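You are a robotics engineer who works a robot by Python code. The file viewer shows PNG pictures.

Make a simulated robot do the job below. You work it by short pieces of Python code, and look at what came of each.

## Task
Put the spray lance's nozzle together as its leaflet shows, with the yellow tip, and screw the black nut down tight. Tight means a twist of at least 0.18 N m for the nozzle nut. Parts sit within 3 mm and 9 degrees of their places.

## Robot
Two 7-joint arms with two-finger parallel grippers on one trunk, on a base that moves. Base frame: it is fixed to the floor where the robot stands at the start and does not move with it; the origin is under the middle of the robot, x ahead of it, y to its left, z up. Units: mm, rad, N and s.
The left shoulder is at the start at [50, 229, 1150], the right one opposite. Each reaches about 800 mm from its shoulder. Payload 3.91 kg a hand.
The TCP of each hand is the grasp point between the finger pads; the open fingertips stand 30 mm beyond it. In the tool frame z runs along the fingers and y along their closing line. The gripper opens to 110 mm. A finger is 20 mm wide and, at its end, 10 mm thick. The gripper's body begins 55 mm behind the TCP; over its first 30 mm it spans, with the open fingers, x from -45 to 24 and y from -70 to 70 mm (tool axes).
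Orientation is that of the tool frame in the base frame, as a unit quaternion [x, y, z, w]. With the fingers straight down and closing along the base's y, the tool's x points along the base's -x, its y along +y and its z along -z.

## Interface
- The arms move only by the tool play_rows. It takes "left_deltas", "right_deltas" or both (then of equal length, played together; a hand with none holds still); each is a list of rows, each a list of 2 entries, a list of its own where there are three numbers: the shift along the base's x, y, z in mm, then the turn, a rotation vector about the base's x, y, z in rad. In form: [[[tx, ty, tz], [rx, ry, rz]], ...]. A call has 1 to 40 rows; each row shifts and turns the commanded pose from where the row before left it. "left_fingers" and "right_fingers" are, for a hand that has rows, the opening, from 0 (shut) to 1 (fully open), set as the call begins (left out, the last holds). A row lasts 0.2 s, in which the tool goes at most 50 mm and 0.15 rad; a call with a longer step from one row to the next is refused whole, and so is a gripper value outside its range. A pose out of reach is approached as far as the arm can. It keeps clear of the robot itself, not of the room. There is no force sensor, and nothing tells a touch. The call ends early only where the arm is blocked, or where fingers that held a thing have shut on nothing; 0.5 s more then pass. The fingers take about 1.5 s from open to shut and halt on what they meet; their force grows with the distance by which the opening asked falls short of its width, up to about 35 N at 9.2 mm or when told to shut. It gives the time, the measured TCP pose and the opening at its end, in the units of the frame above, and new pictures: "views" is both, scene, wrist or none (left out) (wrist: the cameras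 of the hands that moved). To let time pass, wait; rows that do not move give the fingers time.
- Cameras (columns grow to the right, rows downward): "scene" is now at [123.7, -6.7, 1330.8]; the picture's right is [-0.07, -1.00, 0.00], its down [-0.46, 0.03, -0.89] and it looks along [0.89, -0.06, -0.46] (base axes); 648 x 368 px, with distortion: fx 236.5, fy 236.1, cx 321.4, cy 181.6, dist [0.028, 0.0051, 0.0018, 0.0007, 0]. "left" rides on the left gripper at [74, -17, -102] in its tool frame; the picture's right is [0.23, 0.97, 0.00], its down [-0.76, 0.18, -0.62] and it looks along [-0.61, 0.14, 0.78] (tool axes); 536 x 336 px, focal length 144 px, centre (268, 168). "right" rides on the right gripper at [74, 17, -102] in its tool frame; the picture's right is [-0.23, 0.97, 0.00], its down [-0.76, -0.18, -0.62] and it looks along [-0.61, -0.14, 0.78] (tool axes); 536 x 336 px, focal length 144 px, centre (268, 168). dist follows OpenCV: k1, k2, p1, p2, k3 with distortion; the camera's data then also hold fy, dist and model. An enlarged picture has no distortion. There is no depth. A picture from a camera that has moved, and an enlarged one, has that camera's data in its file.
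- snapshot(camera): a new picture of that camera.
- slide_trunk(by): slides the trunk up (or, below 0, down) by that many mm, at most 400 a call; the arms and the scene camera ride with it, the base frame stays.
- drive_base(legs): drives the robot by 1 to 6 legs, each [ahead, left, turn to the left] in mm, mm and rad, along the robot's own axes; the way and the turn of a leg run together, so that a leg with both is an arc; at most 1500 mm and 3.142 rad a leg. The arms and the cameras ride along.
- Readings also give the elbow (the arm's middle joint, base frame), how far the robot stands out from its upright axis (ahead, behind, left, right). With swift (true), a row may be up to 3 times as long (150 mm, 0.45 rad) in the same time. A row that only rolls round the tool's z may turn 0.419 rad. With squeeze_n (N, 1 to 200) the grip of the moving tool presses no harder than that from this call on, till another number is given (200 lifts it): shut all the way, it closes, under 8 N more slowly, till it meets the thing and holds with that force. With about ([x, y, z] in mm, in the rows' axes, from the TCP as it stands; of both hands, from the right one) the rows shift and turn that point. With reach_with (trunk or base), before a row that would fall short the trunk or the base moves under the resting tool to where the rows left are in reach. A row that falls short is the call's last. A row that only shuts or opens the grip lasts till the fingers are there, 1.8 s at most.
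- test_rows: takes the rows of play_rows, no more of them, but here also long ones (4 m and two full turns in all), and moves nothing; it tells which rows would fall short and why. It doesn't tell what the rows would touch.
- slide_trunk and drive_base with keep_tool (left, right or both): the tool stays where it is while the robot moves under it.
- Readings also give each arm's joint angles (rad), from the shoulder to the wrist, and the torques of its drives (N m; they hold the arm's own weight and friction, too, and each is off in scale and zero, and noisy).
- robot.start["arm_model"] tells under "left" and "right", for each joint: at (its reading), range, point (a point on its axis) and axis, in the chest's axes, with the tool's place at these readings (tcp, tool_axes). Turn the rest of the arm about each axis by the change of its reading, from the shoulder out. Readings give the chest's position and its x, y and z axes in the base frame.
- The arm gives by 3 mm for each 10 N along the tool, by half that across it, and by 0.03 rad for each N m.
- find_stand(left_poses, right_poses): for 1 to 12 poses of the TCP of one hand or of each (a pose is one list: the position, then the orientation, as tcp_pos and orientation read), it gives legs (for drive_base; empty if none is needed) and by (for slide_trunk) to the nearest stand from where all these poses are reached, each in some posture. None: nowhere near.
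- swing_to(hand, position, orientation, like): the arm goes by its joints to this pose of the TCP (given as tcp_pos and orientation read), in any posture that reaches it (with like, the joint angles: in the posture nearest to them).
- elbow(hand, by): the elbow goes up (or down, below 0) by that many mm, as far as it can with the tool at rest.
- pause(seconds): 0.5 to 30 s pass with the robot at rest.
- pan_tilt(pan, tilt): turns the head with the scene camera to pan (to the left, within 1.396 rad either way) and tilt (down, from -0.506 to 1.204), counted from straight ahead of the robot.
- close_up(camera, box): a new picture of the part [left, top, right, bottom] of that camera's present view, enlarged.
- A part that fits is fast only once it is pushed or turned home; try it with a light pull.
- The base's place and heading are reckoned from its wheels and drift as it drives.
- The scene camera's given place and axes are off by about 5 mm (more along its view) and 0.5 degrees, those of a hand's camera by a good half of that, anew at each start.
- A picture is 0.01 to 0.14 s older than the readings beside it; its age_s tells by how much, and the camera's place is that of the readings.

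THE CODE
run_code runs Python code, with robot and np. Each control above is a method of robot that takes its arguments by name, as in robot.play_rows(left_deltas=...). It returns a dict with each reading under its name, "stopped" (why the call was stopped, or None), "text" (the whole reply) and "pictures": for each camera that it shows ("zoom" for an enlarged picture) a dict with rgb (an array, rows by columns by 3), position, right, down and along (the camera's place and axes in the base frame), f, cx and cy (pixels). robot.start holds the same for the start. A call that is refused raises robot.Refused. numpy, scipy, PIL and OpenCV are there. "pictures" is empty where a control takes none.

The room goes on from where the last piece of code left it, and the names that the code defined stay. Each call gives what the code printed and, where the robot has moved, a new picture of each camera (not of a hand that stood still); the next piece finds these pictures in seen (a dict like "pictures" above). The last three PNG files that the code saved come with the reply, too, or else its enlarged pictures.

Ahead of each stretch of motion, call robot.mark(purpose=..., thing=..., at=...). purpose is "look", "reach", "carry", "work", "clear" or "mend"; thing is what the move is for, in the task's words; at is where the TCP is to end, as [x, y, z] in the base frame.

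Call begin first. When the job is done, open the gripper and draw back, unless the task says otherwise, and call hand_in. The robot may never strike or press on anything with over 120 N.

Request:
begin()

```text
The code runs in /workdir/runs/start0.
time: 0.0
left_tcp_pos: [320.2, 266.8, 1201.1]
left_orientation: [-0.001, 1.0, 0.0, 0.0]
left_gripper_width: 110.2
left_joint angles: [-0.269, 2.176, 0.862, 1.998, -0.815, 1.733, -2.302]
left_joint torques: [6.78, 6.21, 3.94, -4.04, 0.03, 0.03, 0.0]
left_elbow: [114.0, 475.9, 1327.8]
right_tcp_pos: [349.0, -55.9, 1147.5]
right_orientation: [0.0, 1.0, 0.001, 0.0]
right_gripper_width: 110.0
right_joint angles: [1.84, 0.419, -1.243, 1.881, -1.185, 1.895, -1.573]
right_joint torques: [12.08, -0.37, 5.03, -1.56, 0.08, 0.02, -0.08]
right_elbow: [327.4, -338.1, 1235.8]
trunk travel left (down, up): [-370.0, 133.0]
robot x, y, heading: [2.1, 1.9, 0.003]
stands out: [402.0, 295.0, 548.0, 400.0]
chest position: [0.2, -1.5, 1150.0]
chest axes: [[1.0, 0.0, 0.0], [0.0, 1.0, 0.0], [0.0, 0.0, 1.0]]
head pan, tilt: [-0.07, 0.478]
at 0 s; pictures: scene, right, left
```

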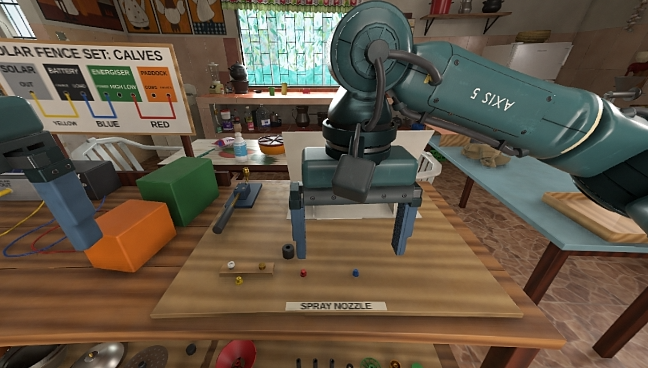

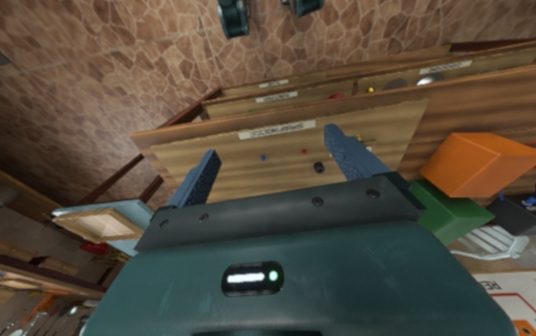

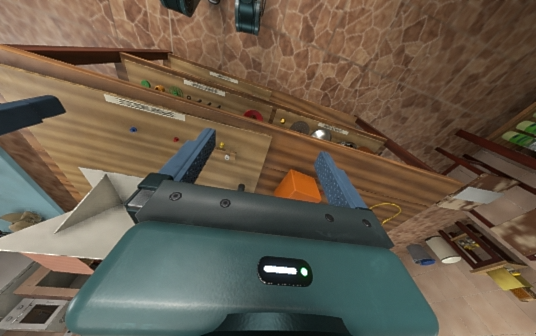

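```python
from PIL import Image
import cv2, json
print(robot.start.keys())
for k,v in robot.start['pictures'].items():
    print(k,{a:b for a,b in v.items() if a!='rgb'})
def save(p,name):
    Image.fromarray(np.asarray(p['rgb']).astype(np.uint8)).save(name)
def cu(cam,box,name):
    r=robot.close_up(camera=cam,box=box); p=r['pictures']['zoom']; save(p,name); 
    print(name,p['rgb'].shape,{a:b for a,b in p.items() if a!='rgb'})
    return p
z1=cu('scene',[200,230,320,300],'z1.png')
z2=cu('scene',[195,155,295,245],'z2.png')
z3=cu('scene',[140,120,540,330],'z3.png')
print(robot.start['arm_model'])
```

```text
dict_keys(['stopped', 'text', 'time', 'left_tcp_pos', 'left_orientation', 'left_gripper_width', 'left_joint angles', 'left_joint torques', 'left_elbow', 'right_tcp_pos', 'right_orientation', 'right_gripper_width', 'right_joint angles', 'right_joint torques', 'right_elbow', 'trunk travel left (down, up)', 'robot x, y, heading', 'stands out', 'chest position', 'chest axes', 'head pan, tilt', 'pictures', 'arm_model'])
scene {'position': array([ 123.7,   -6.7, 1330.8]), 'right': array([-0.0704, -0.9975,  0.    ]), 'down': array([-0.4589,  0.0324, -0.8879]), 'along': array([ 0.8857, -0.0625, -0.46  ]), 'f': 236.5, 'cx': 321.4, 'cy': 181.6, 'fy': 236.1, 'dist': array([0.028 , 0.0051, 0.0018, 0.0007, 0.    ]), 'model': 'radial', 'age_s': 0.085}
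right {'position': array([ 273.7,  -36.3, 1248.6]), 'right': array([0.2278, 0.9737, 0.0011]), 'down': array([ 0.7619, -0.179 ,  0.6224]), 'along': array([ 0.6063, -0.1409, -0.7827]), 'f': 144.4, 'cx': 268.0, 'cy': 168.0, 'age_s': 0.084}
left {'position': array([ 246.9,  248.2, 1304.3]), 'right': array([-0.2258,  0.9742, -0.0023]), 'down': array([0.7611, 0.178 , 0.6238]), 'along': array([ 0.6081,  0.1391, -0.7816]), 'f': 144.4, 'cx': 268.0, 'cy': 168.0, 'age_s': 0.099}
z1.png (372, 648, 3) {'position': array([ 123.7,   -6.7, 1330.8]), 'right': array([-0.0704, -0.9975,  0.    ]), 'down': array([-0.4589,  0.0324, -0.8879]), 'along': array([ 0.8857, -0.0625, -0.46  ]), 'f': 1266.4, 'cx': 650.1, 'cy': -256.8, 'age_s': 0.085}
z2.png (372, 648, 3) {'position': array([ 123.7,   -6.7, 1330.8]), 'right': array([-0.0704, -0.9975,  0.    ]), 'down': array([-0.4589,  0.0324, -0.8879]), 'along': array([ 0.8857, -0.0625, -0.46  ]), 'f': 978.7, 'cx': 638.0, 'cy': 110.1, 'age_s': 0.085}
z3.png (372, 648, 3) {'position': array([ 123.7,   -6.7, 1330.8]), 'right': array([-0.0704, -0.9975,  0.    ]), 'down': array([-0.4589,  0.0324, -0.8879]), 'along': array([ 0.8857, -0.0625, -0.46  ]), 'f': 392.3, 'cx': 295.6, 'cy': 115.6, 'age_s': 0.085}
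{'left': {'at': [-0.2693, 2.17643, 0.86132, 1.99753, -0.81524, 1.73364, -2.30279], 'range': [[-1.15192, 2.96706], [-0.40143, 2.56563], [-2.56563, 2.56563], [0.03491, 2.51327], [-2.86234, 2.86234], [-2.00713, 2.00713], [-3.00197, 3.00197]], 'point': [[50.0, 164.6, 0.0], [50.0, 229.0, 0.0], [64.1, 305.5, 51.0], [112.8, 475.2, 178.7], [185.5, 416.2, 207.8], [320.2, 266.6, 240.9], [320.2, 266.6, 185.9]], 'axis': [[0.0, -1.0, 0.0], [0.9639, 0.0, -0.2661], [-0.1515, -0.8222, -0.5487], [0.5889, 0.3708, -0.7181], [-0.66, 0.7335, -0.1625], [0.7434, 0.6689, 0.0001], [-0.0003, 0.0002, 1.0]], 'slides': [False, False, False, False, False, False, False], 'tcp': [320.2, 266.5, 50.9], 'tool_axes': [[-1.0, -0.0006, -0.0003], [-0.0006, 1.0, -0.0002], [0.0003, -0.0002, -1.0]]}, 'right': {'at': [1.83958, 0.41818, -1.24215, 1.88077, -1.18421, 1.89543, -1.57254], 'range': [[-1.15192, 2.96706], [-0.40143, 2.56563], [-2.56563, 2.56563], [0.03491, 2.51327], [-2.86234, 2.86234], [-2.00713, 2.00713], [-3.00197, 3.00197]], 'point': [[50.0, -164.6, 0.0], [50.0, -229.0, 0.0], [131.9, -266.8, 22.6], [328.8, -337.6, 83.5], [347.6, -249.1, 121.3], [348.1, -55.8, 186.5], [348.1, -55.8, 131.5]], 'axis': [[0.0, -1.0, 0.0], [0.2655, 0.0, -0.9641], [0.881, -0.4061, 0.2426], [-0.3777, -0.295, 0.8777], [0.0025, 0.9476, 0.3196], [-1.0, 0.0026, 0.0001], [-0.0001, 0.0007, -1.0]], 'slides': [False, False, False, False, False, False, False], 'tcp': [348.1, -55.7, -3.5], 'tool_axes': [[-1.0, 0.0009, 0.0001], [0.0009, 1.0, 0.0007], [-0.0001, 0.0007, -1.0]]}}
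at 0 s; pictures: z1.png, z2.png, z3.png
```

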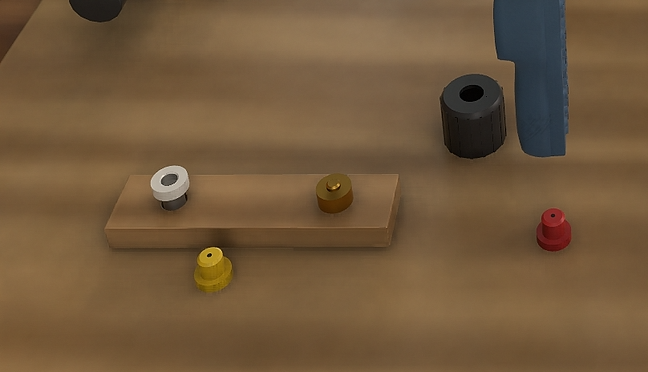

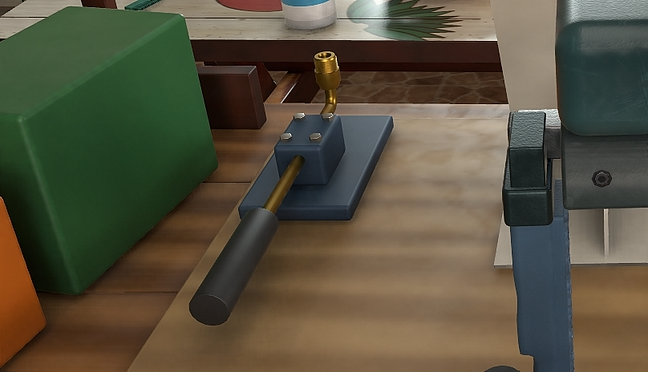

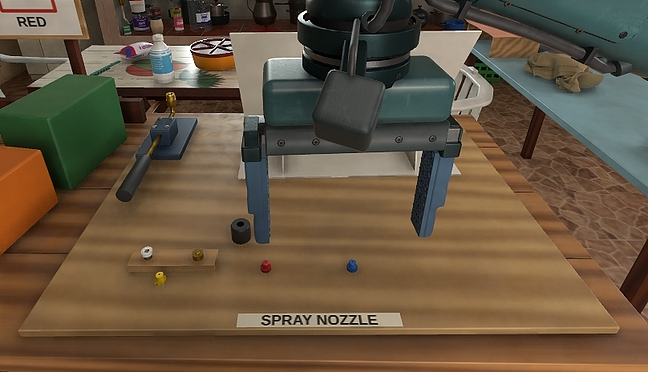

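```python
z1=cu('left',[0,120,200,300],'z1.png')
z2=cu('left',[100,90,280,210],'z2.png')
z3=cu('scene',[270,115,450,235],'z3.png')
```

```text
z1.png (336, 536, 3) {'position': array([ 246.9,  248.2, 1304.3]), 'right': array([-0.2258,  0.9742, -0.0023]), 'down': array([0.7611, 0.178 , 0.6238]), 'along': array([ 0.6081,  0.1391, -0.7816]), 'f': 269.5, 'cx': 500.3, 'cy': 89.6, 'age_s': 0.099}
z2.png (336, 536, 3) {'position': array([ 246.9,  248.2, 1304.3]), 'right': array([-0.2258,  0.9742, -0.0023]), 'down': array([0.7611, 0.178 , 0.6238]), 'along': array([ 0.6081,  0.1391, -0.7816]), 'f': 404.2, 'cx': 486.4, 'cy': 218.4, 'age_s': 0.099}
z3.png (372, 648, 3) {'position': array([ 123.7,   -6.7, 1330.8]), 'right': array([-0.0704, -0.9975,  0.    ]), 'down': array([-0.4589,  0.0324, -0.8879]), 'along': array([ 0.8857, -0.0625, -0.46  ]), 'f': 734.0, 'cx': 205.9, 'cy': 206.7, 'age_s': 0.085}
at 0 s; pictures: z1.png, z2.png, z3.png
```

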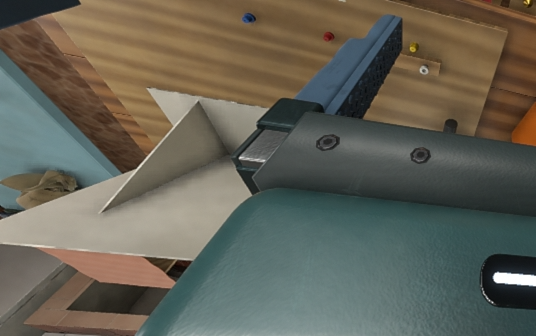

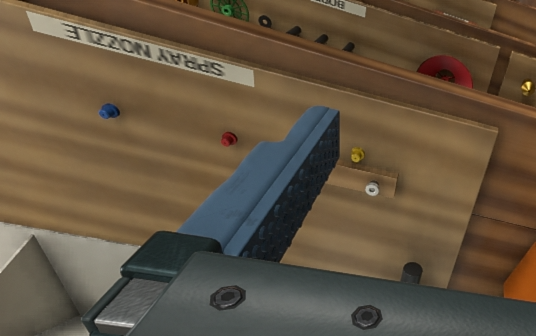

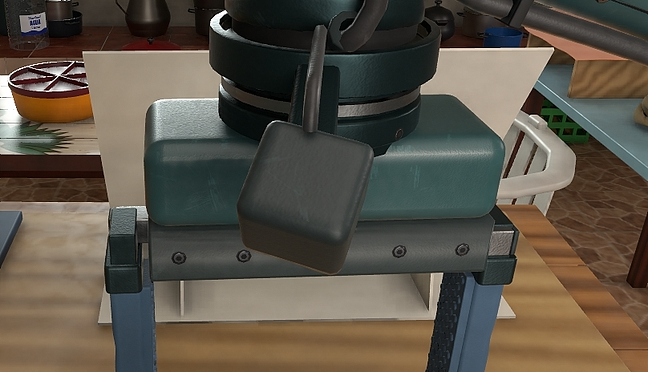

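```python
def ray(p,u,v):
    if 'dist' in p and p.get('dist') is not None:
        K=np.array([[p['f'],0,p['cx']],[0,p.get('fy',p['f']),p['cy']],[0,0,1]])
        x,y=cv2.undistortPoints(np.array([[[u,v]]],float),K,np.array(p['dist']))[0,0]
    else:
        x=(u-p['cx'])/p['f']; y=(v-p['cy'])/p.get('fy',p['f'])
    d=np.array(p['along'])+x*np.array(p['right'])+y*np.array(p['down'])
    return np.array(p['position'],float),d/np.linalg.norm(d)
def onz(p,u,v,z):
    o,d=ray(p,u,v); return o+d*(z-o[2])/d[2]
def tri(*rs):
    A=np.zeros((3,3));b=np.zeros(3)
    for o,d in rs:
        M=np.eye(3)-np.outer(d,d);A+=M;b+=M@o
    x=np.linalg.solve(A,b)
    return x,[round(float(np.linalg.norm((np.eye(3)-np.outer(d,d))@(x-o))),2) for o,d in rs]
def proj(p,X):
    X=np.asarray(X,float)-np.array(p['position'])
    x=X@p['right'];y=X@p['down'];z=X@p['along']
    return np.stack([p['cx']+p['f']*x/z,p['cy']+p.get('fy',p['f'])*y/z],-1)
np.set_printoptions(precision=2,suppress=True,linewidth=160)
def cu(cam,box,name=None):
    r=robot.close_up(camera=cam,box=[float(b) for b in box]); p=r['pictures']['zoom']
    if name: save(p,name)
    return p
L1,L2,S3=z1,z2,z3
S1=cu('scene',[200,230,320,300]);S2=cu('scene',[195,155,295,245]);S4=cu('scene',[140,120,540,330])
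print('red',tri(ray(S1,553,215),ray(L2,229,139)))
print('yellow',tri(ray(S1,210,256),ray(L2,357,157)))
print('white',tri(ray(S1,169,179),ray(L2,373,190)))
print('blue',tri(ray(S4,352,264),ray(L2,108,112)))
print('board corner',tri(ray(S4,20,330),ray(L2,497,128)))
print('stand corner',tri(ray(S3,515,318),ray(L1,148,88)))
print('stand top R',tri(ray(S3,554,48),ray(L1,-10,243)))
a=cu('scene',[0,0,648,368],'a.png')
```

```text
red (array([527.31,   8.25, 886.01]), [1.11, 1.11])
yellow (array([514.5 , 153.53, 888.99]), [0.24, 0.24])
white (array([547.62, 176.89, 901.73]), [0.76, 0.76])
blue (array([ 521.41, -116.53,  882.65]), [1.88, 1.88])
board corner (array([446.53, 304.8 , 882.29]), [1.71, 1.71])
stand corner (array([ 745.32, -383.53,  865.52]), [3.81, 3.81])
stand top R (array([ 868.06, -430.82, 1123.45]), [2.23, 2.23])
at 0 s; pictures: a.png
```

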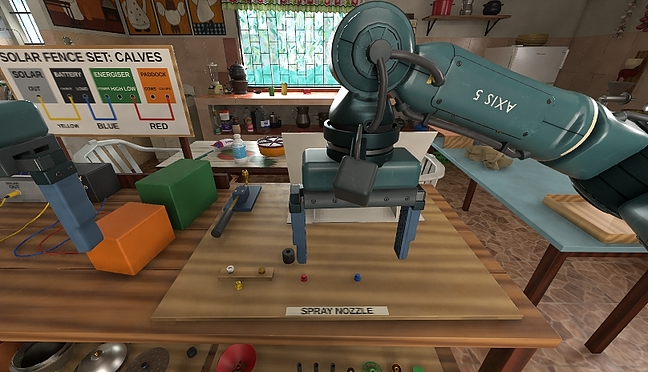

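```python
for n,(u,v) in dict(plateNR=(350,220),plateFR=(393,124),plateNL=(240,220)).items(): print(n,onz(S2,u,v,875))
print('board far',onz(S2,450,118,875),'table far',onz(S2,450,104,865))
S0=robot.start['pictures']['scene']
for n,(u,v,z) in dict(tblNR=(566,341,865),tblN=(100,333,865),tblFR=(432,184,865),bNR=(523,314,875),bNL=(151,314,875),blueNL=(540,250,750),blueFL=(428,143,750),blueleg=(463,208,0),blueleg2=(520,315,0)).items(): print(n,onz(S0,u,v,z))
print('stand base',onz(S3,98,321,877),onz(S3,515,318,877))
for z in (950,975,1000): print('nozzle',onz(S2,325,56,z))
for x in (800,830,860):
    for uv in [(83,52),(554,48)]:
        o,d=ray(S3,*uv); print(o+d*(x-o[0])/d[0])
a=cu('scene',[228,160,268,200],'a.png')
b=cu('right',[130,0,400,170],'b.png')
c=cu('left',[100,0,370,170],'c.png')
```

```text
plateNR [819.88 184.41 875.  ]
plateFR [988.61 174.29 875.  ]
plateNL [826.33 275.71 875.  ]
board far [997.43 119.52 875.  ] table far [1048.28  125.42  865.  ]
tblNR [ 360.74 -469.73  865.  ]
tblN [433.04 389.56 865.  ]
tblFR [ 967.15 -528.83  865.  ]
bNR [ 405.02 -426.75  875.  ]
bNL [454.5  310.06 875.  ]
blueNL [ 693.18 -783.57  750.  ]
blueFL [1834.05 -953.58  750.  ]
blueleg [ 2018.13 -1555.43     0.  ]
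blueleg2 [  939.98 -1211.21     0.  ]
stand base [749.17  60.95 877.  ] [ 723.9  -371.22  877.  ]
nozzle [988.85 229.35 950.  ]
nozzle [932.05 213.85 975.  ]
nozzle [ 875.26  198.36 1000.  ]
[ 800.     59.75 1145.19]
[ 800.   -392.33 1140.3 ]
[ 830.     62.7  1136.95]
[ 830.   -409.44 1131.85]
[ 860.     65.65 1128.72]
[ 860.   -426.54 1123.4 ]
at 0 s; pictures: a.png, b.png, c.png
```

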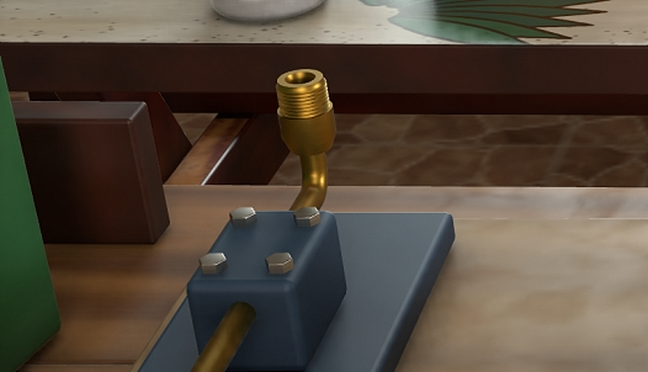

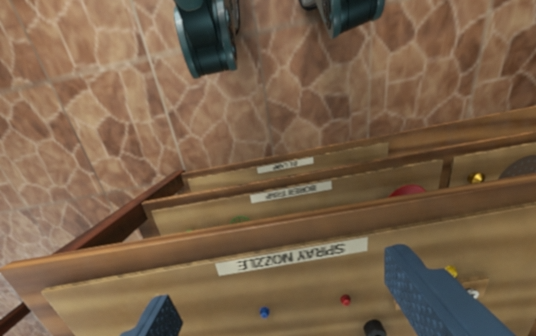

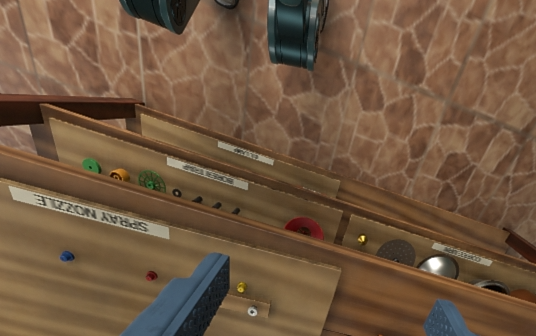

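```python
print('wheel L',tri(ray(c,292,66),ray(b,357,27)))
print('wheel R',tri(ray(c,168,28),ray(b,213,75)))
print('low shelf corner',tri(ray(c,140,113),ray(b,186,179)))
print('mid shelf corner',tri(ray(c,48,115),ray(b,152,210)))
print('low label',tri(ray(c,246,153),ray(b,285,165)))
print('mid label',tri(ray(c,208,173),ray(b,291,192)))
from scipy.spatial.transform import Rotation as Rot
def qdown(yaw): return (Rot.from_euler('z',yaw)*Rot.from_quat([0,1,0,0])).as_quat().tolist()
P=[[945,215,990]+qdown(0),[547,177,900]+qdown(0),[514,153,900]+qdown(0)]
for kw in (dict(left_poses=P[:1]),dict(right_poses=P[:1]),dict(left_poses=P),dict(right_poses=P)):
    r=robot.find_stand(**kw); print(r['text'])
```

```text
wheel L (array([200.8 , 144.65, 466.32]), [3.76, 3.76])
wheel R (array([ 193.05, -161.48,  344.14]), [6.0, 6.0])
low shelf corner (array([ 416.01, -403.95,   56.15]), [6.16, 6.16])
mid shelf corner (array([ 410.27, -385.88,  484.81]), [3.21, 3.21])
low label (array([450.46, -34.07,  81.55]), [4.58, 4.58])
mid label (array([448.8 , -32.39, 487.52]), [2.91, 2.91])
legs: None
by: None
legs: None
by: None
legs: None
by: None
legs: None
by: None
at 0 s; pictures: scene
```

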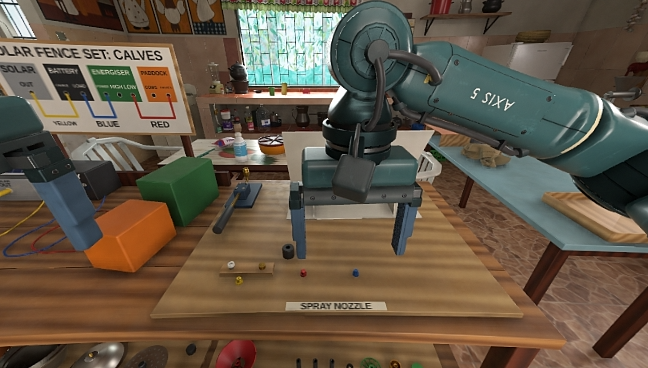

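```python
for x in (547,650,700,750,800,850,900):
    for yaw in (0,):
        r=robot.find_stand(left_poses=[[x,215,990]+qdown(yaw)]); print(x,yaw,r['legs'],r['by'])
for yaw in (-3.1,-2,-1,1,2):
    r=robot.find_stand(left_poses=[[945,215,990]+qdown(yaw)]); print(yaw,r['legs'],r['by'])
b=cu('right',[200,0,340,80],'b.png')
c=cu('left',[145,0,285,80],'c.png')
a=cu('scene',[400,100,648,368],'a.png')
```

```text
547 0 [[75.0, 0.0, 0.0]] 0.0
650 0 [[75.0, 0.0, 0.0], [0.0, 0.0, -0.262]] 0.0
700 0 [[75.0, 0.0, 0.0], [0.0, 0.0, -0.524]] 0.0
750 0 [[75.0, 0.0, 0.0], [0.0, 0.0, -1.047]] 0.0
800 0 [[75.0, 75.0, 0.0], [0.0, 0.0, -1.047]] 0.0
850 0 [[75.0, 75.0, 0.0], [0.0, 0.0, -1.047]] 0.0
900 0 None None
-3.1 None None
-2 None None
-1 None None
1 None None
2 None None
at 0 s; pictures: scene, b.png, c.png, a.png
```

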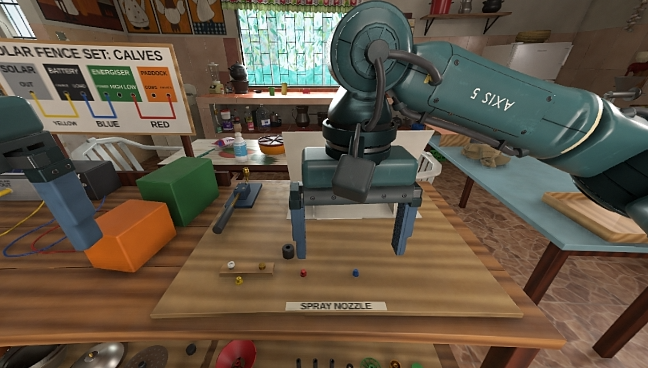

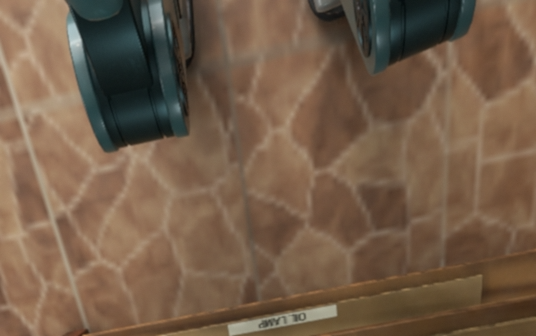

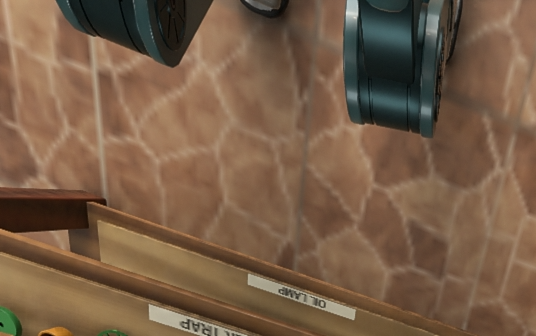

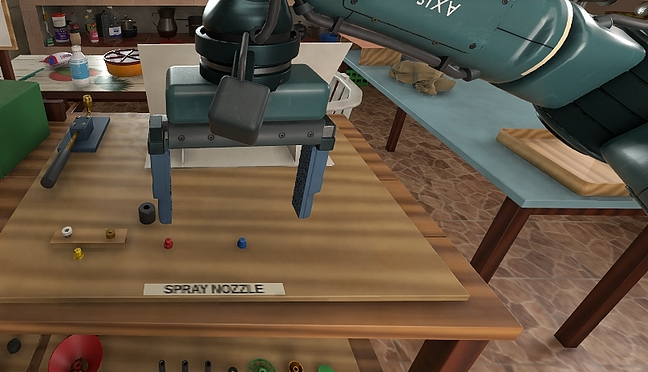

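```python
robot.mark(purpose='look',thing='way round the table to the leaflet and lance',at=[320,267,1201])
r=robot.pan_tilt(pan=1.0,tilt=0.5); PL=r['pictures']['scene']; save(PL,'a.png'); print(r['text'])
```

```text
time: 1.7
left_tcp_pos: [320.2, 266.8, 1201.1]
left_orientation: [-0.001, 1.0, 0.0, 0.0]
left_gripper_width: 110.2
left_joint angles: [-0.269, 2.176, 0.862, 1.998, -0.815, 1.733, -2.302]
left_joint torques: [6.55, 6.04, 4.03, -3.81, 0.02, 0.03, 0.08]
left_elbow: [114.0, 475.9, 1327.8]
right_tcp_pos: [349.0, -55.9, 1147.5]
right_orientation: [0.0, 1.0, 0.001, 0.0]
right_gripper_width: 110.0
right_joint angles: [1.84, 0.419, -1.243, 1.881, -1.183, 1.895, -1.573]
right_joint torques: [12.11, -0.23, 4.96, -1.52, 0.08, 0.02, -0.06]
right_elbow: [327.4, -338.1, 1235.8]
trunk travel left (down, up): [-370.0, 133.0]
robot x, y, heading: [2.1, 1.9, 0.003]
stands out: [402.0, 295.0, 548.0, 400.0]
chest position: [0.2, -1.5, 1150.0]
chest axes: [[1.0, 0.0, 0.0], [0.0, 1.0, 0.0], [0.0, 0.0, 1.0]]
head pan, tilt: [1.0, 0.497]
at 2 s; pictures: scene, a.png
```

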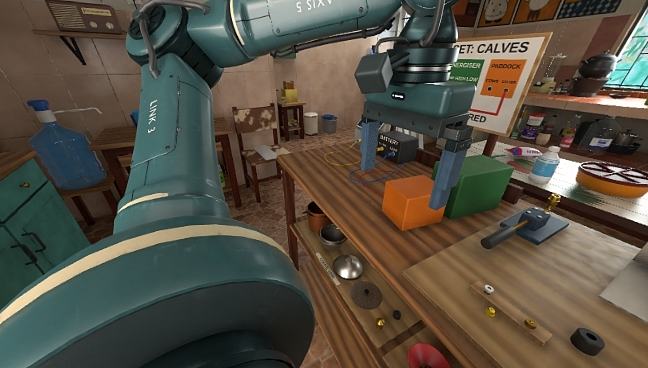

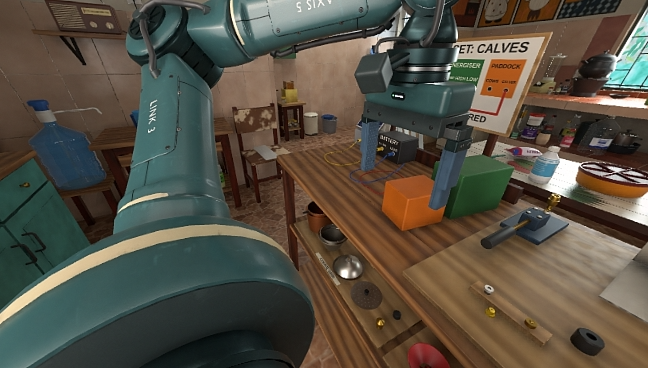

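```python
print(PL['position'])
for n,(u,v,z) in dict(tblNL=(278,156,865),tblFL=(357,140,865),chair1=(258,202,0),chair1b=(240,206,0),stool=(302,140,0),bucket=(311,134,0),bucket2=(330,133,0),cab=(88,243,0),legNL=(293,262,0)).items(): print(n,onz(PL,u,v,z))
for n,(u,v,z) in dict(whiteNL=(160,163,750),whiteN=(285,165,750),whiteFL=(197,139,750),wchair=(100,142,850)).items(): print(n,onz(S0,u,v,z))
a=cu('scene',[200,70,440,210],'a.png')
b=cu('scene',[440,110,648,270],'b.png')
c=cu('scene',[520,185,590,235],'c.png')
```

```text
[  80.2   79.2 1329. ]
tblNL [ 503.16 1150.28  865.  ]
tblFL [1010.06 1127.46  865.  ]
chair1 [ 626.57 2120.27    0.  ]
chair1b [ 453.65 2147.39    0.  ]
stool [1938.84 3599.88    0.  ]
bucket [2247.66 3815.72    0.  ]
bucket2 [2582.38 3675.5     0.  ]
cab [-673.06 2281.95    0.  ]
legNL [ 571.84 1224.57    0.  ]
whiteNL [1566.36  897.45  750.  ]
whiteN [1480.65  122.91  750.  ]
whiteFL [2065.77  868.01  750.  ]
wchair [1696.69 1285.94  850.  ]
at 2 s; pictures: a.png, b.png, c.png
```

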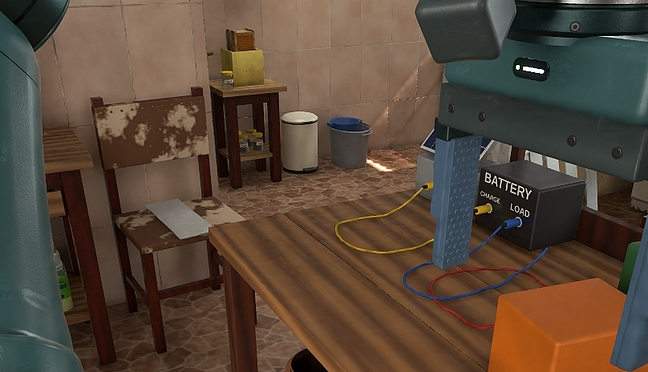

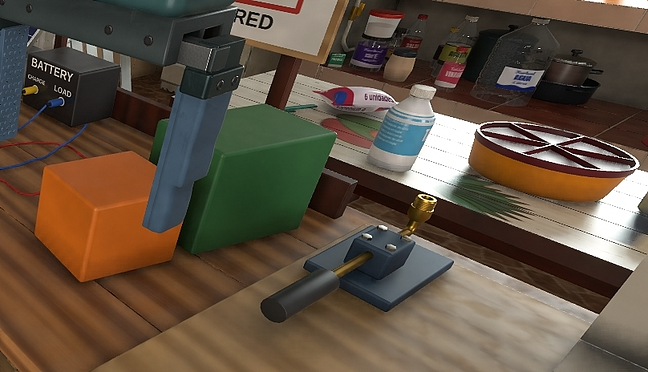

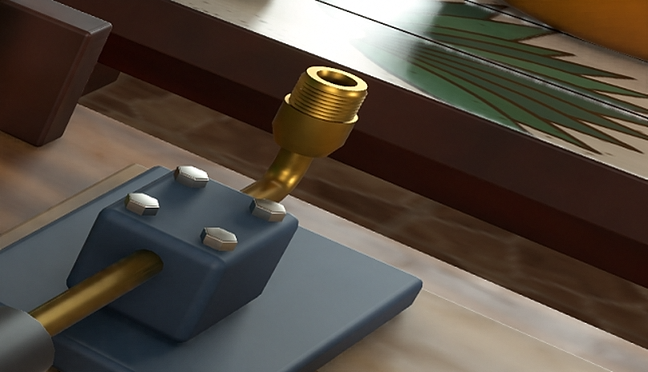

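```python
N2=c; B2=b
print('nozzle top',tri(ray(S2,325,55.5),ray(N2,336,79)))
print('nozzle neck',tri(ray(S2,329,90),ray(N2,298,155)))
print('plate NR',tri(ray(S2,350,212),ray(B2,385,303)))
print('plate FR',tri(ray(S2,393,116),ray(B2,454,261)))
print('handle end',tri(ray(S2,208,307),ray(B2,273,309)))
a=cu('scene',[470,270,620,368],'a.png'); A2=a
b=cu('scene',[470,275,530,325],'b.png'); A3=b
```

```text
nozzle top (array([918.11, 209.96, 981.42]), [0.18, 0.18])
nozzle neck (array([900.96, 206.59, 956.12]), [0.34, 0.34])
plate NR (array([816.39, 182.62, 886.72]), [1.4, 1.4])
plate FR (array([947.34, 164.69, 905.17]), [0.02, 0.02])
handle end (array([633.36, 229.65, 935.21]), [0.6, 0.6])
at 2 s; pictures: a.png, b.png
```

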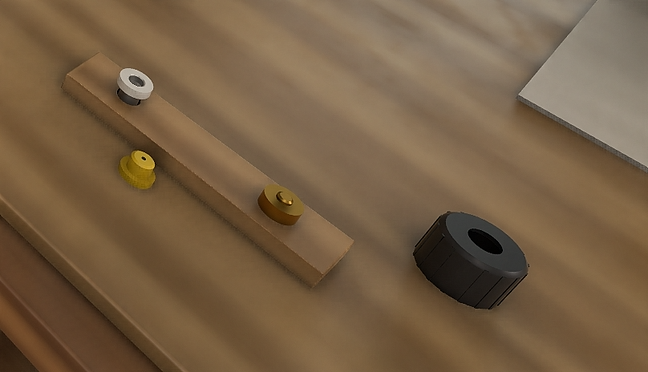

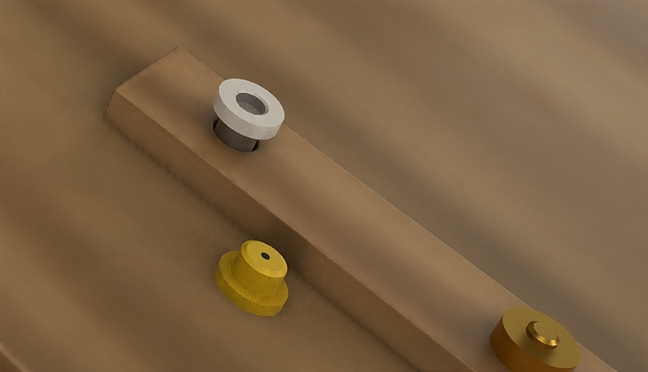

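```python
kb=cu('right',[200,0,340,80]); kc=cu('left',[145,0,285,80])
for uv1,uv2 in [((350,122),(372,72)),((433,135),(468,35)),((176,66),(184,136)),((75,30),(107,151)),((268,15),(325,17))]:
    print(tri(ray(kc,*uv1),ray(kb,*uv2)))
print('white',tri(ray(S1,169.5,179.5),ray(A3,251,104)))
print('yellow',tri(ray(S1,210,255.5),ray(A3,265.5,256)))
print('core',tri(ray(S1,333,184),ray(A3,544,331)))
print('nut',tri(ray(S1,471,93),ray(A2,485,241)))
print('stand NL',tri(ray(S3,98,321),ray(A2,518,96)))
AM=robot.start['arm_model']
def fk(q,side='left'):
    m=AM[side]; R=np.eye(3); t=np.zeros(3); pts=[]
    for i in range(7):
        p=np.array(m['point'][i]); a=np.array(m['axis'][i]); a=a/np.linalg.norm(a)
        pts.append(R@p+t)
        Ri=Rot.from_rotvec(a*(q[i]-m['at'][i])).as_matrix()
        t=t+R@(p-Ri@p); R=R@Ri
    return R@np.array(m['tcp'])+t, R@np.array(m['tool_axes']).T, pts
print(fk(robot.start['left_joint angles']))
print(fk(np.zeros(7)))
for y in (215,300,400,500,600):
  for x in (860,880,900,920,940,960):
    r=robot.find_stand(left_poses=[[x,y,990]+qdown(0)]); print(x,y,r['legs'],r['by'])
    if r['legs'] is None: break
```

```text
(array([204.25,  97.94, 458.07]), [5.48, 5.48])
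(array([197.1 , 190.97, 459.01]), [2.25, 2.25])
(array([ 201.54, -103.99,  416.11]), [4.31, 4.31])
(array([ 199.65, -182.26,  468.35]), [4.97, 4.97])
(array([165.64,  42.92, 575.61]), [3.88, 3.88])
white (array([528.07, 168.69, 919.45]), [0.57, 0.57])
yellow (array([497.35, 146.57, 907.66]), [0.47, 0.47])
core (array([522.77,  99.8 , 917.59]), [0.35, 0.35])
nut (array([566.46,  43.56, 923.97]), [0.56, 0.56])
stand NL (array([717.93,  57.24, 897.64]), [1.69, 1.69])
(array([320.12, 266.3 ,  51.02]), array([[-1., -0.,  0.],
       [-0.,  1., -0.],
       [-0., -0., -1.]]), [array([ 50. , 164.6,   0. ]), array([ 50., 229.,   0.]), array([ 64.08, 305.52,  50.97]), array([112.71, 475.28, 178.63]), array([185.36, 416.24, 207.79]), array([319.94, 266.57, 241.02]), array([319.99, 266.52, 186.02])])
(array([  50.06,  228.88, -799.98]), array([[-1., -0.,  0.],
       [-0.,  1.,  0.],
       [-0.,  0., -1.]]), [array([ 50. , 164.6,   0. ]), array([ 50., 229.,   0.]), array([ 50.01, 228.95, -93.02]), array([  70.03,  229.05, -309.99]), array([  50.03,  229.01, -405.97]), array([  50.08,  228.94, -609.98]), array([  50.1 ,  228.94, -664.98])])
860 215 [[75.0, 75.0, 0.0], [0.0, 0.0, -1.047]] 0.0
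880 215 [[75.0, 225.0, 0.0], [0.0, 0.0, -1.571]] 0.0
900 215 None None
860 300 [[75.0, 150.0, 0.0], [0.0, 0.0, -1.047]] 0.0
880 300 [[75.0, 300.0, 0.0], [0.0, 0.0, -1.571]] 0.0
900 300 None None
860 400 [[75.0, 300.0, 0.0], [0.0, 0.0, -1.047]] 0.0
880 400 [[150.0, 675.0, 0.0], [0.0, 0.0, -1.571]] 0.0
900 400 [[150.0, 675.0, 0.0], [0.0, 0.0, -1.571]] 0.0
920 400 None None
860 500 [[150.0, 675.0, 0.0], [0.0, 0.0, -1.571]] 0.0
880 500 [[150.0, 675.0, 0.0], [0.0, 0.0, -1.571]] 0.0
900 500 [[150.0, 675.0, 0.0], [0.0, 0.0, -1.571]] 0.0
920 500 [[150.0, 675.0, 0.0], [0.0, 0.0, -1.571]] 0.0
940 500 [[150.0, 675.0, 0.0], [0.0, 0.0, -1.571]] 0.0
960 500 None None
860 600 [[150.0, 675.0, 0.0], [0.0, 0.0, -1.047]] 0.0
880 600 [[150.0, 675.0, 0.0], [0.0, 0.0, -1.571]] 0.0
900 600 [[150.0, 675.0, 0.0], [0.0, 0.0, -1.571]] 0.0
920 600 [[150.0, 675.0, 0.0], [0.0, 0.0, -1.571]] 0.0
940 600 [[150.0, 675.0, 0.0], [0.0, 0.0, -1.571]] 0.0
960 600 None None
at 2 s; pictures: scene, 043_zoom.png, 044_zoom.png
```

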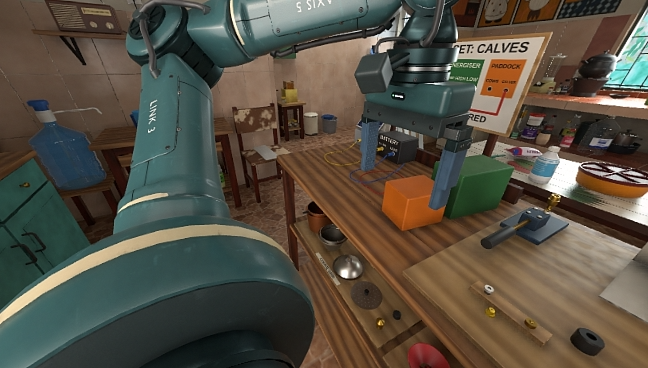

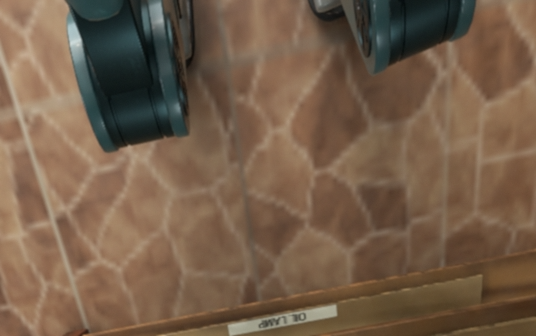

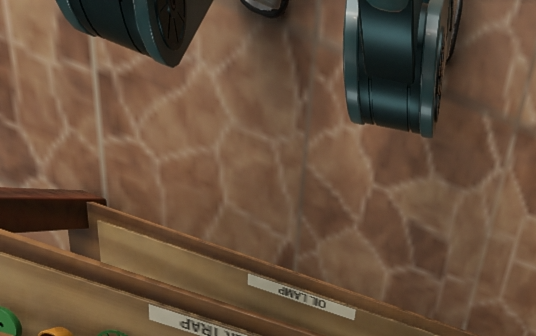

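```python
from scipy.optimize import least_squares
def camR(p): return np.stack([p['right'],p['down'],p['along']],1)
def corr(p,e):
    R=camR(p); q=dict(p); q['position']=np.array(p['position'])+R@e[:3]
    R2=R@Rot.from_rotvec(e[3:6]).as_matrix(); q['right'],q['down'],q['along']=R2.T; return q
obs={'white':[('s',S1,169.5,179.5),('s',A3,251,104),('l',L2,373,190)],
'yellow':[('s',S1,210,255.5),('s',A3,265.5,256),('l',L2,357,158)],
'core':[('s',S1,333,184),('s',A3,544,331)],
'nut':[('s',S1,471,93),('s',A2,485,241)],
'red':[('s',S1,553,215),('l',L2,227,140)],
'blue':[('s',S4,352,262),('l',L2,105,113)],
'noz':[('s',S2,325,55.5),('s',N2,336,79)],
'standNL':[('s',S3,98,321),('s',A2,518,96)],
'bottle':[('s',S4,157,38),('s',B2,423,91)]}
names=list(obs)
x0=np.concatenate([np.zeros(12)]+[tri(*[ray(o[1],o[2],o[3]) for o in obs[n]])[0] for n in names])
def res(x):
    E={'s':x[:6],'l':x[6:12]}; r=[x[:3]/np.array([4,4,7]),x[3:6]/0.007,x[6:9]/2.5,x[9:12]/0.004]
    for i,n in enumerate(names):
        for c,p,u,v in obs[n]: r.append((proj(corr(p,E[c]),x[12+3*i:15+3*i])-[u,v])/1.0)
    return np.concatenate(r)
s=least_squares(res,x0,x_scale='jac'); print(s.x[:12],s.cost)
cov=np.linalg.inv(s.jac.T@s.jac)
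for i,n in enumerate(names): print(n,s.x[12+3*i:15+3*i],np.sqrt(np.diag(cov))[12+3*i:15+3*i])
ES=s.x[:6].copy()
for n,(u,v,z) in dict(tblNR=(566,341,868),tblN=(100,333,868)).items(): print(n,onz(corr(S0,ES),u,v,z))
print(onz(corr(PL,ES),278,156,868))
```

```text
[ 1.16 -0.95  4.67 -0.   -0.   -0.   -0.36 -0.03  0.02 -0.   -0.    0.  ] 4.906788930740235
white [549.19 175.97 899.98] [6.88 2.44 7.45]
yellow [516.86 152.78 888.15] [6.22 2.23 7.28]
core [543.87 104.22 898.2 ] [6.92 2.22 7.61]
nut [589.94  45.66 904.36] [7.66 2.5  7.77]
red [527.1    7.36 889.6 ] [5.76 2.42 6.48]
blue [ 519.88 -115.27  889.87] [5.93 3.78 6.49]
noz [957.39 220.36 963.46] [14.72  4.32  8.38]
standNL [748.09  60.08 875.81] [11.8   3.2   9.21]
bottle [1537.56  394.69  928.97] [58.22 14.21 17.49]
tblNR [ 363.03 -465.76  868.  ]
tblN [432.65 384.86 868.  ]
[ 497.86 1139.2   868.  ]
at 2 s; pictures: none, as the robot has not moved
```

```python
RNG=np.array(AM['left']['range'])
def Rz(a): return Rot.from_euler('z',a).as_matrix()
RD=np.diag([-1.,1,-1])
def ik(pos,R,base,q0,w=1e-3):
    cx,cy,h,cz=base; pl=Rz(-h)@(np.array(pos)-[cx,cy,cz]); Rl=Rz(-h)@R
    def f(q):
        p,Rr,_=fk(q); return np.concatenate([(p-pl)/100,Rot.from_matrix(Rr@Rl.T).as_rotvec(),w*(q-q0)])
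    s=least_squares(f,np.clip(q0,RNG[:,0]+1e-3,RNG[:,1]-1e-3),bounds=(RNG[:,0],RNG[:,1]),max_nfev=60)
    e=np.linalg.norm(s.fun[:6]); el=Rz(h)@fk(s.x)[2][3]+[cx,cy,cz]
    return s.x,e,el
ang=-0.083; nrm=np.array([np.cos(ang),np.sin(ang)]); lat=np.array([-np.sin(ang),np.cos(ang)])
foot=np.array([957,220])-536*nrm
h=ang-np.radians(88)
sh=foot-25*nrm+90*lat; ctr=sh-(Rz(h)@[50,229,0])[:2]; print(foot,sh,ctr,h)
rs=np.random.RandomState(0)
for cz in (1150,1230):
  base=(ctr[0],ctr[1],h,cz)
  for n,p in dict(tip=(517,153,908),strainer=(549,176,925),nut=(590,46,915),noz=(957,220,1000)).items():
    sols=[]
    for k in range(14):
        q,e,el=ik(p,Rz(-0.8)@RD,base,rs.uniform(RNG[:,0],RNG[:,1]))
        if e<0.005: sols.append((np.min(np.minimum(q-RNG[:,0],RNG[:,1]-q)[:6]),q,el))
    sols.sort(key=lambda s:-s[0]); print(cz,n,len(sols))
    for m,q,el in sols[:4]: print('   ',round(m,2),q,el)
```

```text
[422.85 264.44] [405.39 356.2 ] [179.06 417.15] -1.6188897417550099
1150 tip 7
    0.04 [ 0.75  1.76 -1.05  2.47  1.42 -1.28  1.59] [ 713.72  362.2  1187.36]
    0.04 [-0.64  1.21  0.54  2.48 -1.85  1.72 -1.64] [ 701.01  387.78 1059.96]
    0.04 [ 1.7   1.75 -1.92  2.48 -1.77  1.45 -1.58] [ 715.23  375.41 1138.83]
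    0.04 [ 0.87  1.75 -1.16  2.48 -1.73  1.3  -1.55] [ 714.47  364.47 1179.96]
1150 strainer 12
    0.02 [2.72 0.31 2.48 2.49 0.24 0.14 3.  ] [ 504.18  216.88 1409.46]
    0.02 [ 2.32 -0.12  2.29  2.49  1.44  0.65  1.94] [ 371.72  122.43 1351.76]
    0.02 [ 2.07 -0.3   2.12  2.49  1.56  0.97  1.91] [ 316.47   91.23 1285.55]
    0.02 [ 2.74  0.34  2.49  2.49 -0.04  0.13 -3.  ] [ 512.93  223.82 1409.62]
1150 nut 11
    0.52 [-0.49  1.62  0.31  2.    1.53 -1.39  1.27] [ 713.15  315.   1158.96]
    0.52 [ 0.16  1.52 -0.28  2.    1.48 -1.49  1.26] [ 713.28  318.94 1132.33]
    0.51 [ 0.97  1.55 -1.11  2.   -1.64  1.44 -1.88] [ 713.53  317.31 1144.38]
    0.37 [-0.01  1.37 -0.    2.    1.38 -1.64  1.24] [ 707.8   322.15 1087.68]
1150 noz 12
    0.63 [ 0.44  1.93 -1.06  0.87  2.21 -1.37 -0.21] [ 702.62  372.59 1238.79]
    0.6 [ 2.18  0.95  1.7   0.87 -2.26 -1.35 -0.9 ] [ 661.39  206.83 1242.97]
    0.59 [ 0.59  1.9  -1.07  0.87 -1.06  1.42  2.97] [ 705.63  380.9  1225.76]
    0.5 [-0.16  2.06 -1.13  0.87 -0.25  1.21  2.69] [ 685.18  313.36 1277.98]
1230 tip 11
    0.14 [-0.92  1.43  0.39  2.37  1.11 -1.28  1.59] [ 713.74  359.85 1192.6 ]
    0.14 [-0.55  1.04  0.22  2.37  0.99 -1.64  1.39] [ 677.74  407.03 1089.52]
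    0.14 [ 0.5   1.63 -1.11  2.37  1.15 -1.13  1.67] [ 715.16  333.38 1234.53]
    0.14 [ 0.55  1.63 -1.15  2.37  1.15 -1.13  1.67] [ 715.21  333.91 1233.76]
1230 strainer 14
    0.11 [ 1.79 -0.25  2.26  2.4   1.92  0.99  1.78] [ 329.63   59.93 1284.57]
    0.11 [-0.63  0.79  0.5   2.4   0.95 -1.83  1.13] [ 638.29  455.74 1050.16]
    0.11 [-0.31  2.11 -0.57  2.4   1.23 -0.59  1.75] [ 673.98  281.82 1367.2 ]
    0.11 [ 0.15  1.89 -0.86  2.4   1.24 -0.87  1.61] [ 704.4   340.81 1312.79]
1230 nut 10
    0.59 [ 0.48  1.46 -0.83  1.92  1.36 -1.28  1.27] [ 709.97  307.07 1193.8 ]
    0.59 [ 0.49  1.46 -0.83  1.92  1.36 -1.28  1.27] [ 709.98  307.02 1193.93]
    0.59 [ 1.31  1.49 -1.71  1.92 -1.74  1.2  -1.86] [ 710.27  298.4  1215.68]
    0.59 [ 0.77  1.48 -1.14  1.92 -1.77  1.25 -1.86] [ 710.35  303.48 1203.18]
1230 noz 13
    0.74 [ 0.51  1.82 -1.25  0.87 -0.9   1.21  2.93] [ 711.1   364.82 1284.42]
    0.71 [1.83 0.99 1.86 0.87 1.13 1.29 2.18] [ 667.04  192.28 1264.09]
    0.65 [ 1.19  1.79 -1.56  0.87  1.87 -1.35 -0.13] [ 713.94  386.87 1248.74]
    0.63 [2.04 1.02 1.94 0.87 0.85 1.19 2.25] [ 673.27  210.31 1288.7 ]
at 2 s; pictures: none, as the robot has not moved
```

```python
def arc(dx,dy,th):
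    V=np.array([[np.sin(th)/th,-(1-np.cos(th))/th],[(1-np.cos(th))/th,np.sin(th)/th]])
    a,l=np.linalg.solve(V,[dx,dy]); return [float(a),float(l),float(th)]
robot.mark(purpose='reach',thing='stand beside the table for the lance and its parts',at=[366,92,1201])
r=robot.drive_base(legs=[arc(115,423,-1.63)]); print(r['text']); last=r
```

```text
time: 6.1
left_tcp_pos: [357.6, 92.8, 1200.7]
left_orientation: [0.717, 0.697, 0.0, 0.001]
left_gripper_width: 110.2
left_joint angles: [-0.269, 2.176, 0.862, 1.998, -0.815, 1.733, -2.302]
left_joint torques: [6.73, 5.92, 3.94, -4.06, 0.03, 0.03, 0.04]
left_elbow: [572.7, 292.5, 1330.9]
right_tcp_pos: [35.8, 72.9, 1146.8]
right_orientation: [0.718, 0.696, 0.0, 0.0]
right_gripper_width: 110.0
right_joint angles: [1.84, 0.419, -1.243, 1.881, -1.185, 1.895, -1.573]
right_joint torques: [12.09, -0.43, 5.03, -1.63, 0.08, 0.04, -0.09]
right_elbow: [-245.6, 100.7, 1234.5]
trunk travel left (down, up): [-370.0, 133.0]
robot x, y, heading: [101.1, 421.5, -1.601]
stands out: [402.0, 295.0, 548.0, 401.0]
chest position: [100.6, 420.5, 1149.9]
chest axes: [[-0.0296, -0.9996, -0.0003], [0.9996, -0.0296, 0.0002], [-0.0002, -0.0003, 1.0]]
head pan, tilt: [1.0, 0.497]
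cut short: leg 1
at 6 s; pictures: scene, right, left
```

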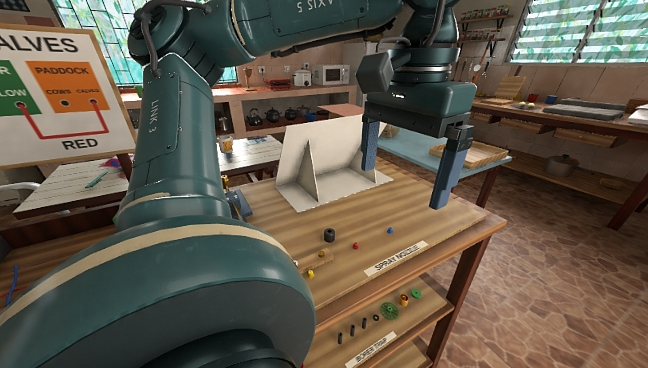

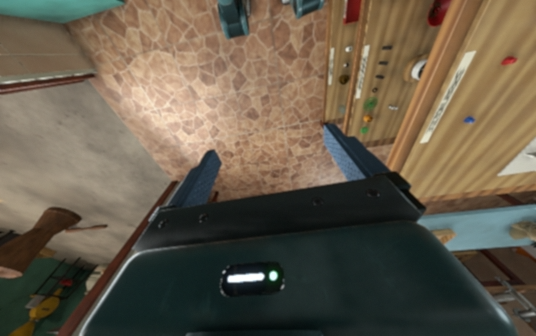

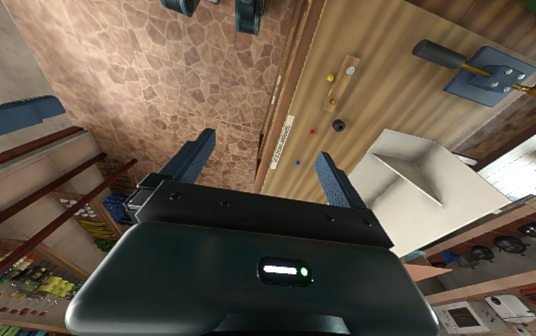

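```python
print({k:v for k,v in r.items() if k not in('pictures','text')})
a=cu('left',[180,0,380,125],'a.png')
b=cu('scene',[250,100,420,220],'b.png')
c=cu('left',[400,20,536,120],'c.png')
```

```text
{'stopped': None, 'time': 6.1, 'left_tcp_pos': [357.6, 92.8, 1200.7], 'left_orientation': [0.717, 0.697, 0.0, 0.001], 'left_gripper_width': 110.2, 'left_joint angles': [-0.269, 2.176, 0.862, 1.998, -0.815, 1.733, -2.302], 'left_joint torques': [6.73, 5.92, 3.94, -4.06, 0.03, 0.03, 0.04], 'left_elbow': [572.7, 292.5, 1330.9], 'right_tcp_pos': [35.8, 72.9, 1146.8], 'right_orientation': [0.718, 0.696, 0.0, 0.0], 'right_gripper_width': 110.0, 'right_joint angles': [1.84, 0.419, -1.243, 1.881, -1.185, 1.895, -1.573], 'right_joint torques': [12.09, -0.43, 5.03, -1.63, 0.08, 0.04, -0.09], 'right_elbow': [-245.6, 100.7, 1234.5], 'trunk travel left (down, up)': [-370.0, 133.0], 'robot x, y, heading': [101.1, 421.5, -1.601], 'stands out': [402.0, 295.0, 548.0, 401.0], 'chest position': [100.6, 420.5, 1149.9], 'chest axes': [[-0.0296, -0.9996, -0.0003], [0.9996, -0.0296, 0.0002], [-0.0002, -0.0003, 1.0]], 'head pan, tilt': [1.0, 0.497], 'cut short': 'leg 1'}
at 6 s; pictures: a.png, b.png, c.png
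```

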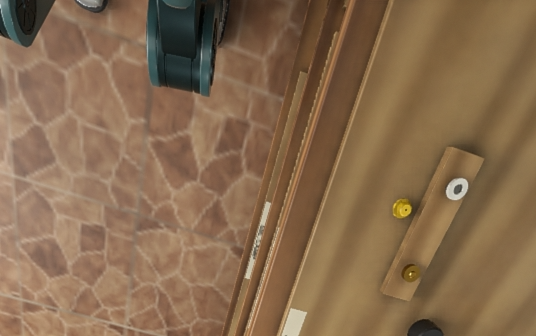

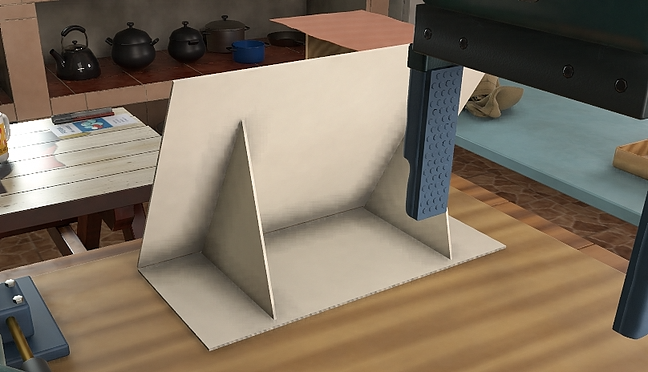

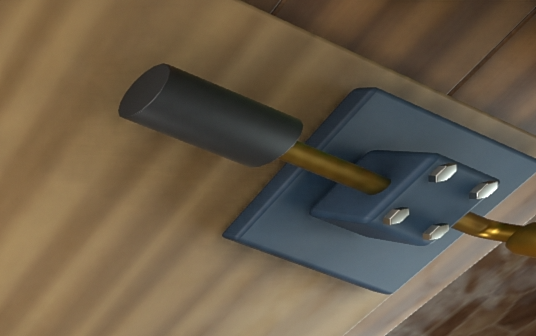

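```python
La,Sb,Lc=a,b,c
for n,uv in dict(BL=(139,268),NL=(211,349),NR=(506,248)).items(): print(n,onz(Sb,*uv,877))
print('TL',tri(ray(Sb,173,81),ray(S3,83,52)))
print('NL',tri(ray(Sb,211,349),ray(S3,98,321)))
print('white',tri(ray(La,457,188.5),ray(S1,169.5,179.5)))
print('yellow',tri(ray(La,405,208.5),ray(S1,210,255.5)))
print('core',tri(ray(La,412,273),ray(S1,333,184)))
for uv in [(348,0),(252,335)]: print('edge',onz(La,*uv,866))
for uv in [(310,0),(225,335)]: print('low edge',onz(La,*uv,70))
print('knee',onz(La,211,95,459))
a=cu('scene',[205,160,265,220],'a.png')
b=cu('scene',[290,220,400,290],'b.png')
c=cu('left',[350,110,536,250],'c.png')
```

```text
BL [933.17  37.84 877.  ]
NL [734.02  47.99 877.  ]
NR [ 710.74 -380.08  877.  ]
TL (array([ 761.56,   56.06, 1154.58]), [1.12, 1.12])
NL (array([716.2 ,  58.04, 896.3 ]), [3.76, 3.76])
white (array([534.07, 172.19, 913.35]), [0.86, 0.86])
yellow (array([502.48, 149.65, 901.62]), [0.95, 0.95])
core (array([530.57, 102.57, 909.27]), [0.73, 0.73])
edge [411.16 264.53 866.  ]
edge [398.77  -3.98 866.  ]
low edge [452.79 426.67  70.  ]
low edge [ 409.46 -330.41   70.  ]
knee [294.2 215.6 459. ]
at 6 s; pictures: a.png, b.png, c.png
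```

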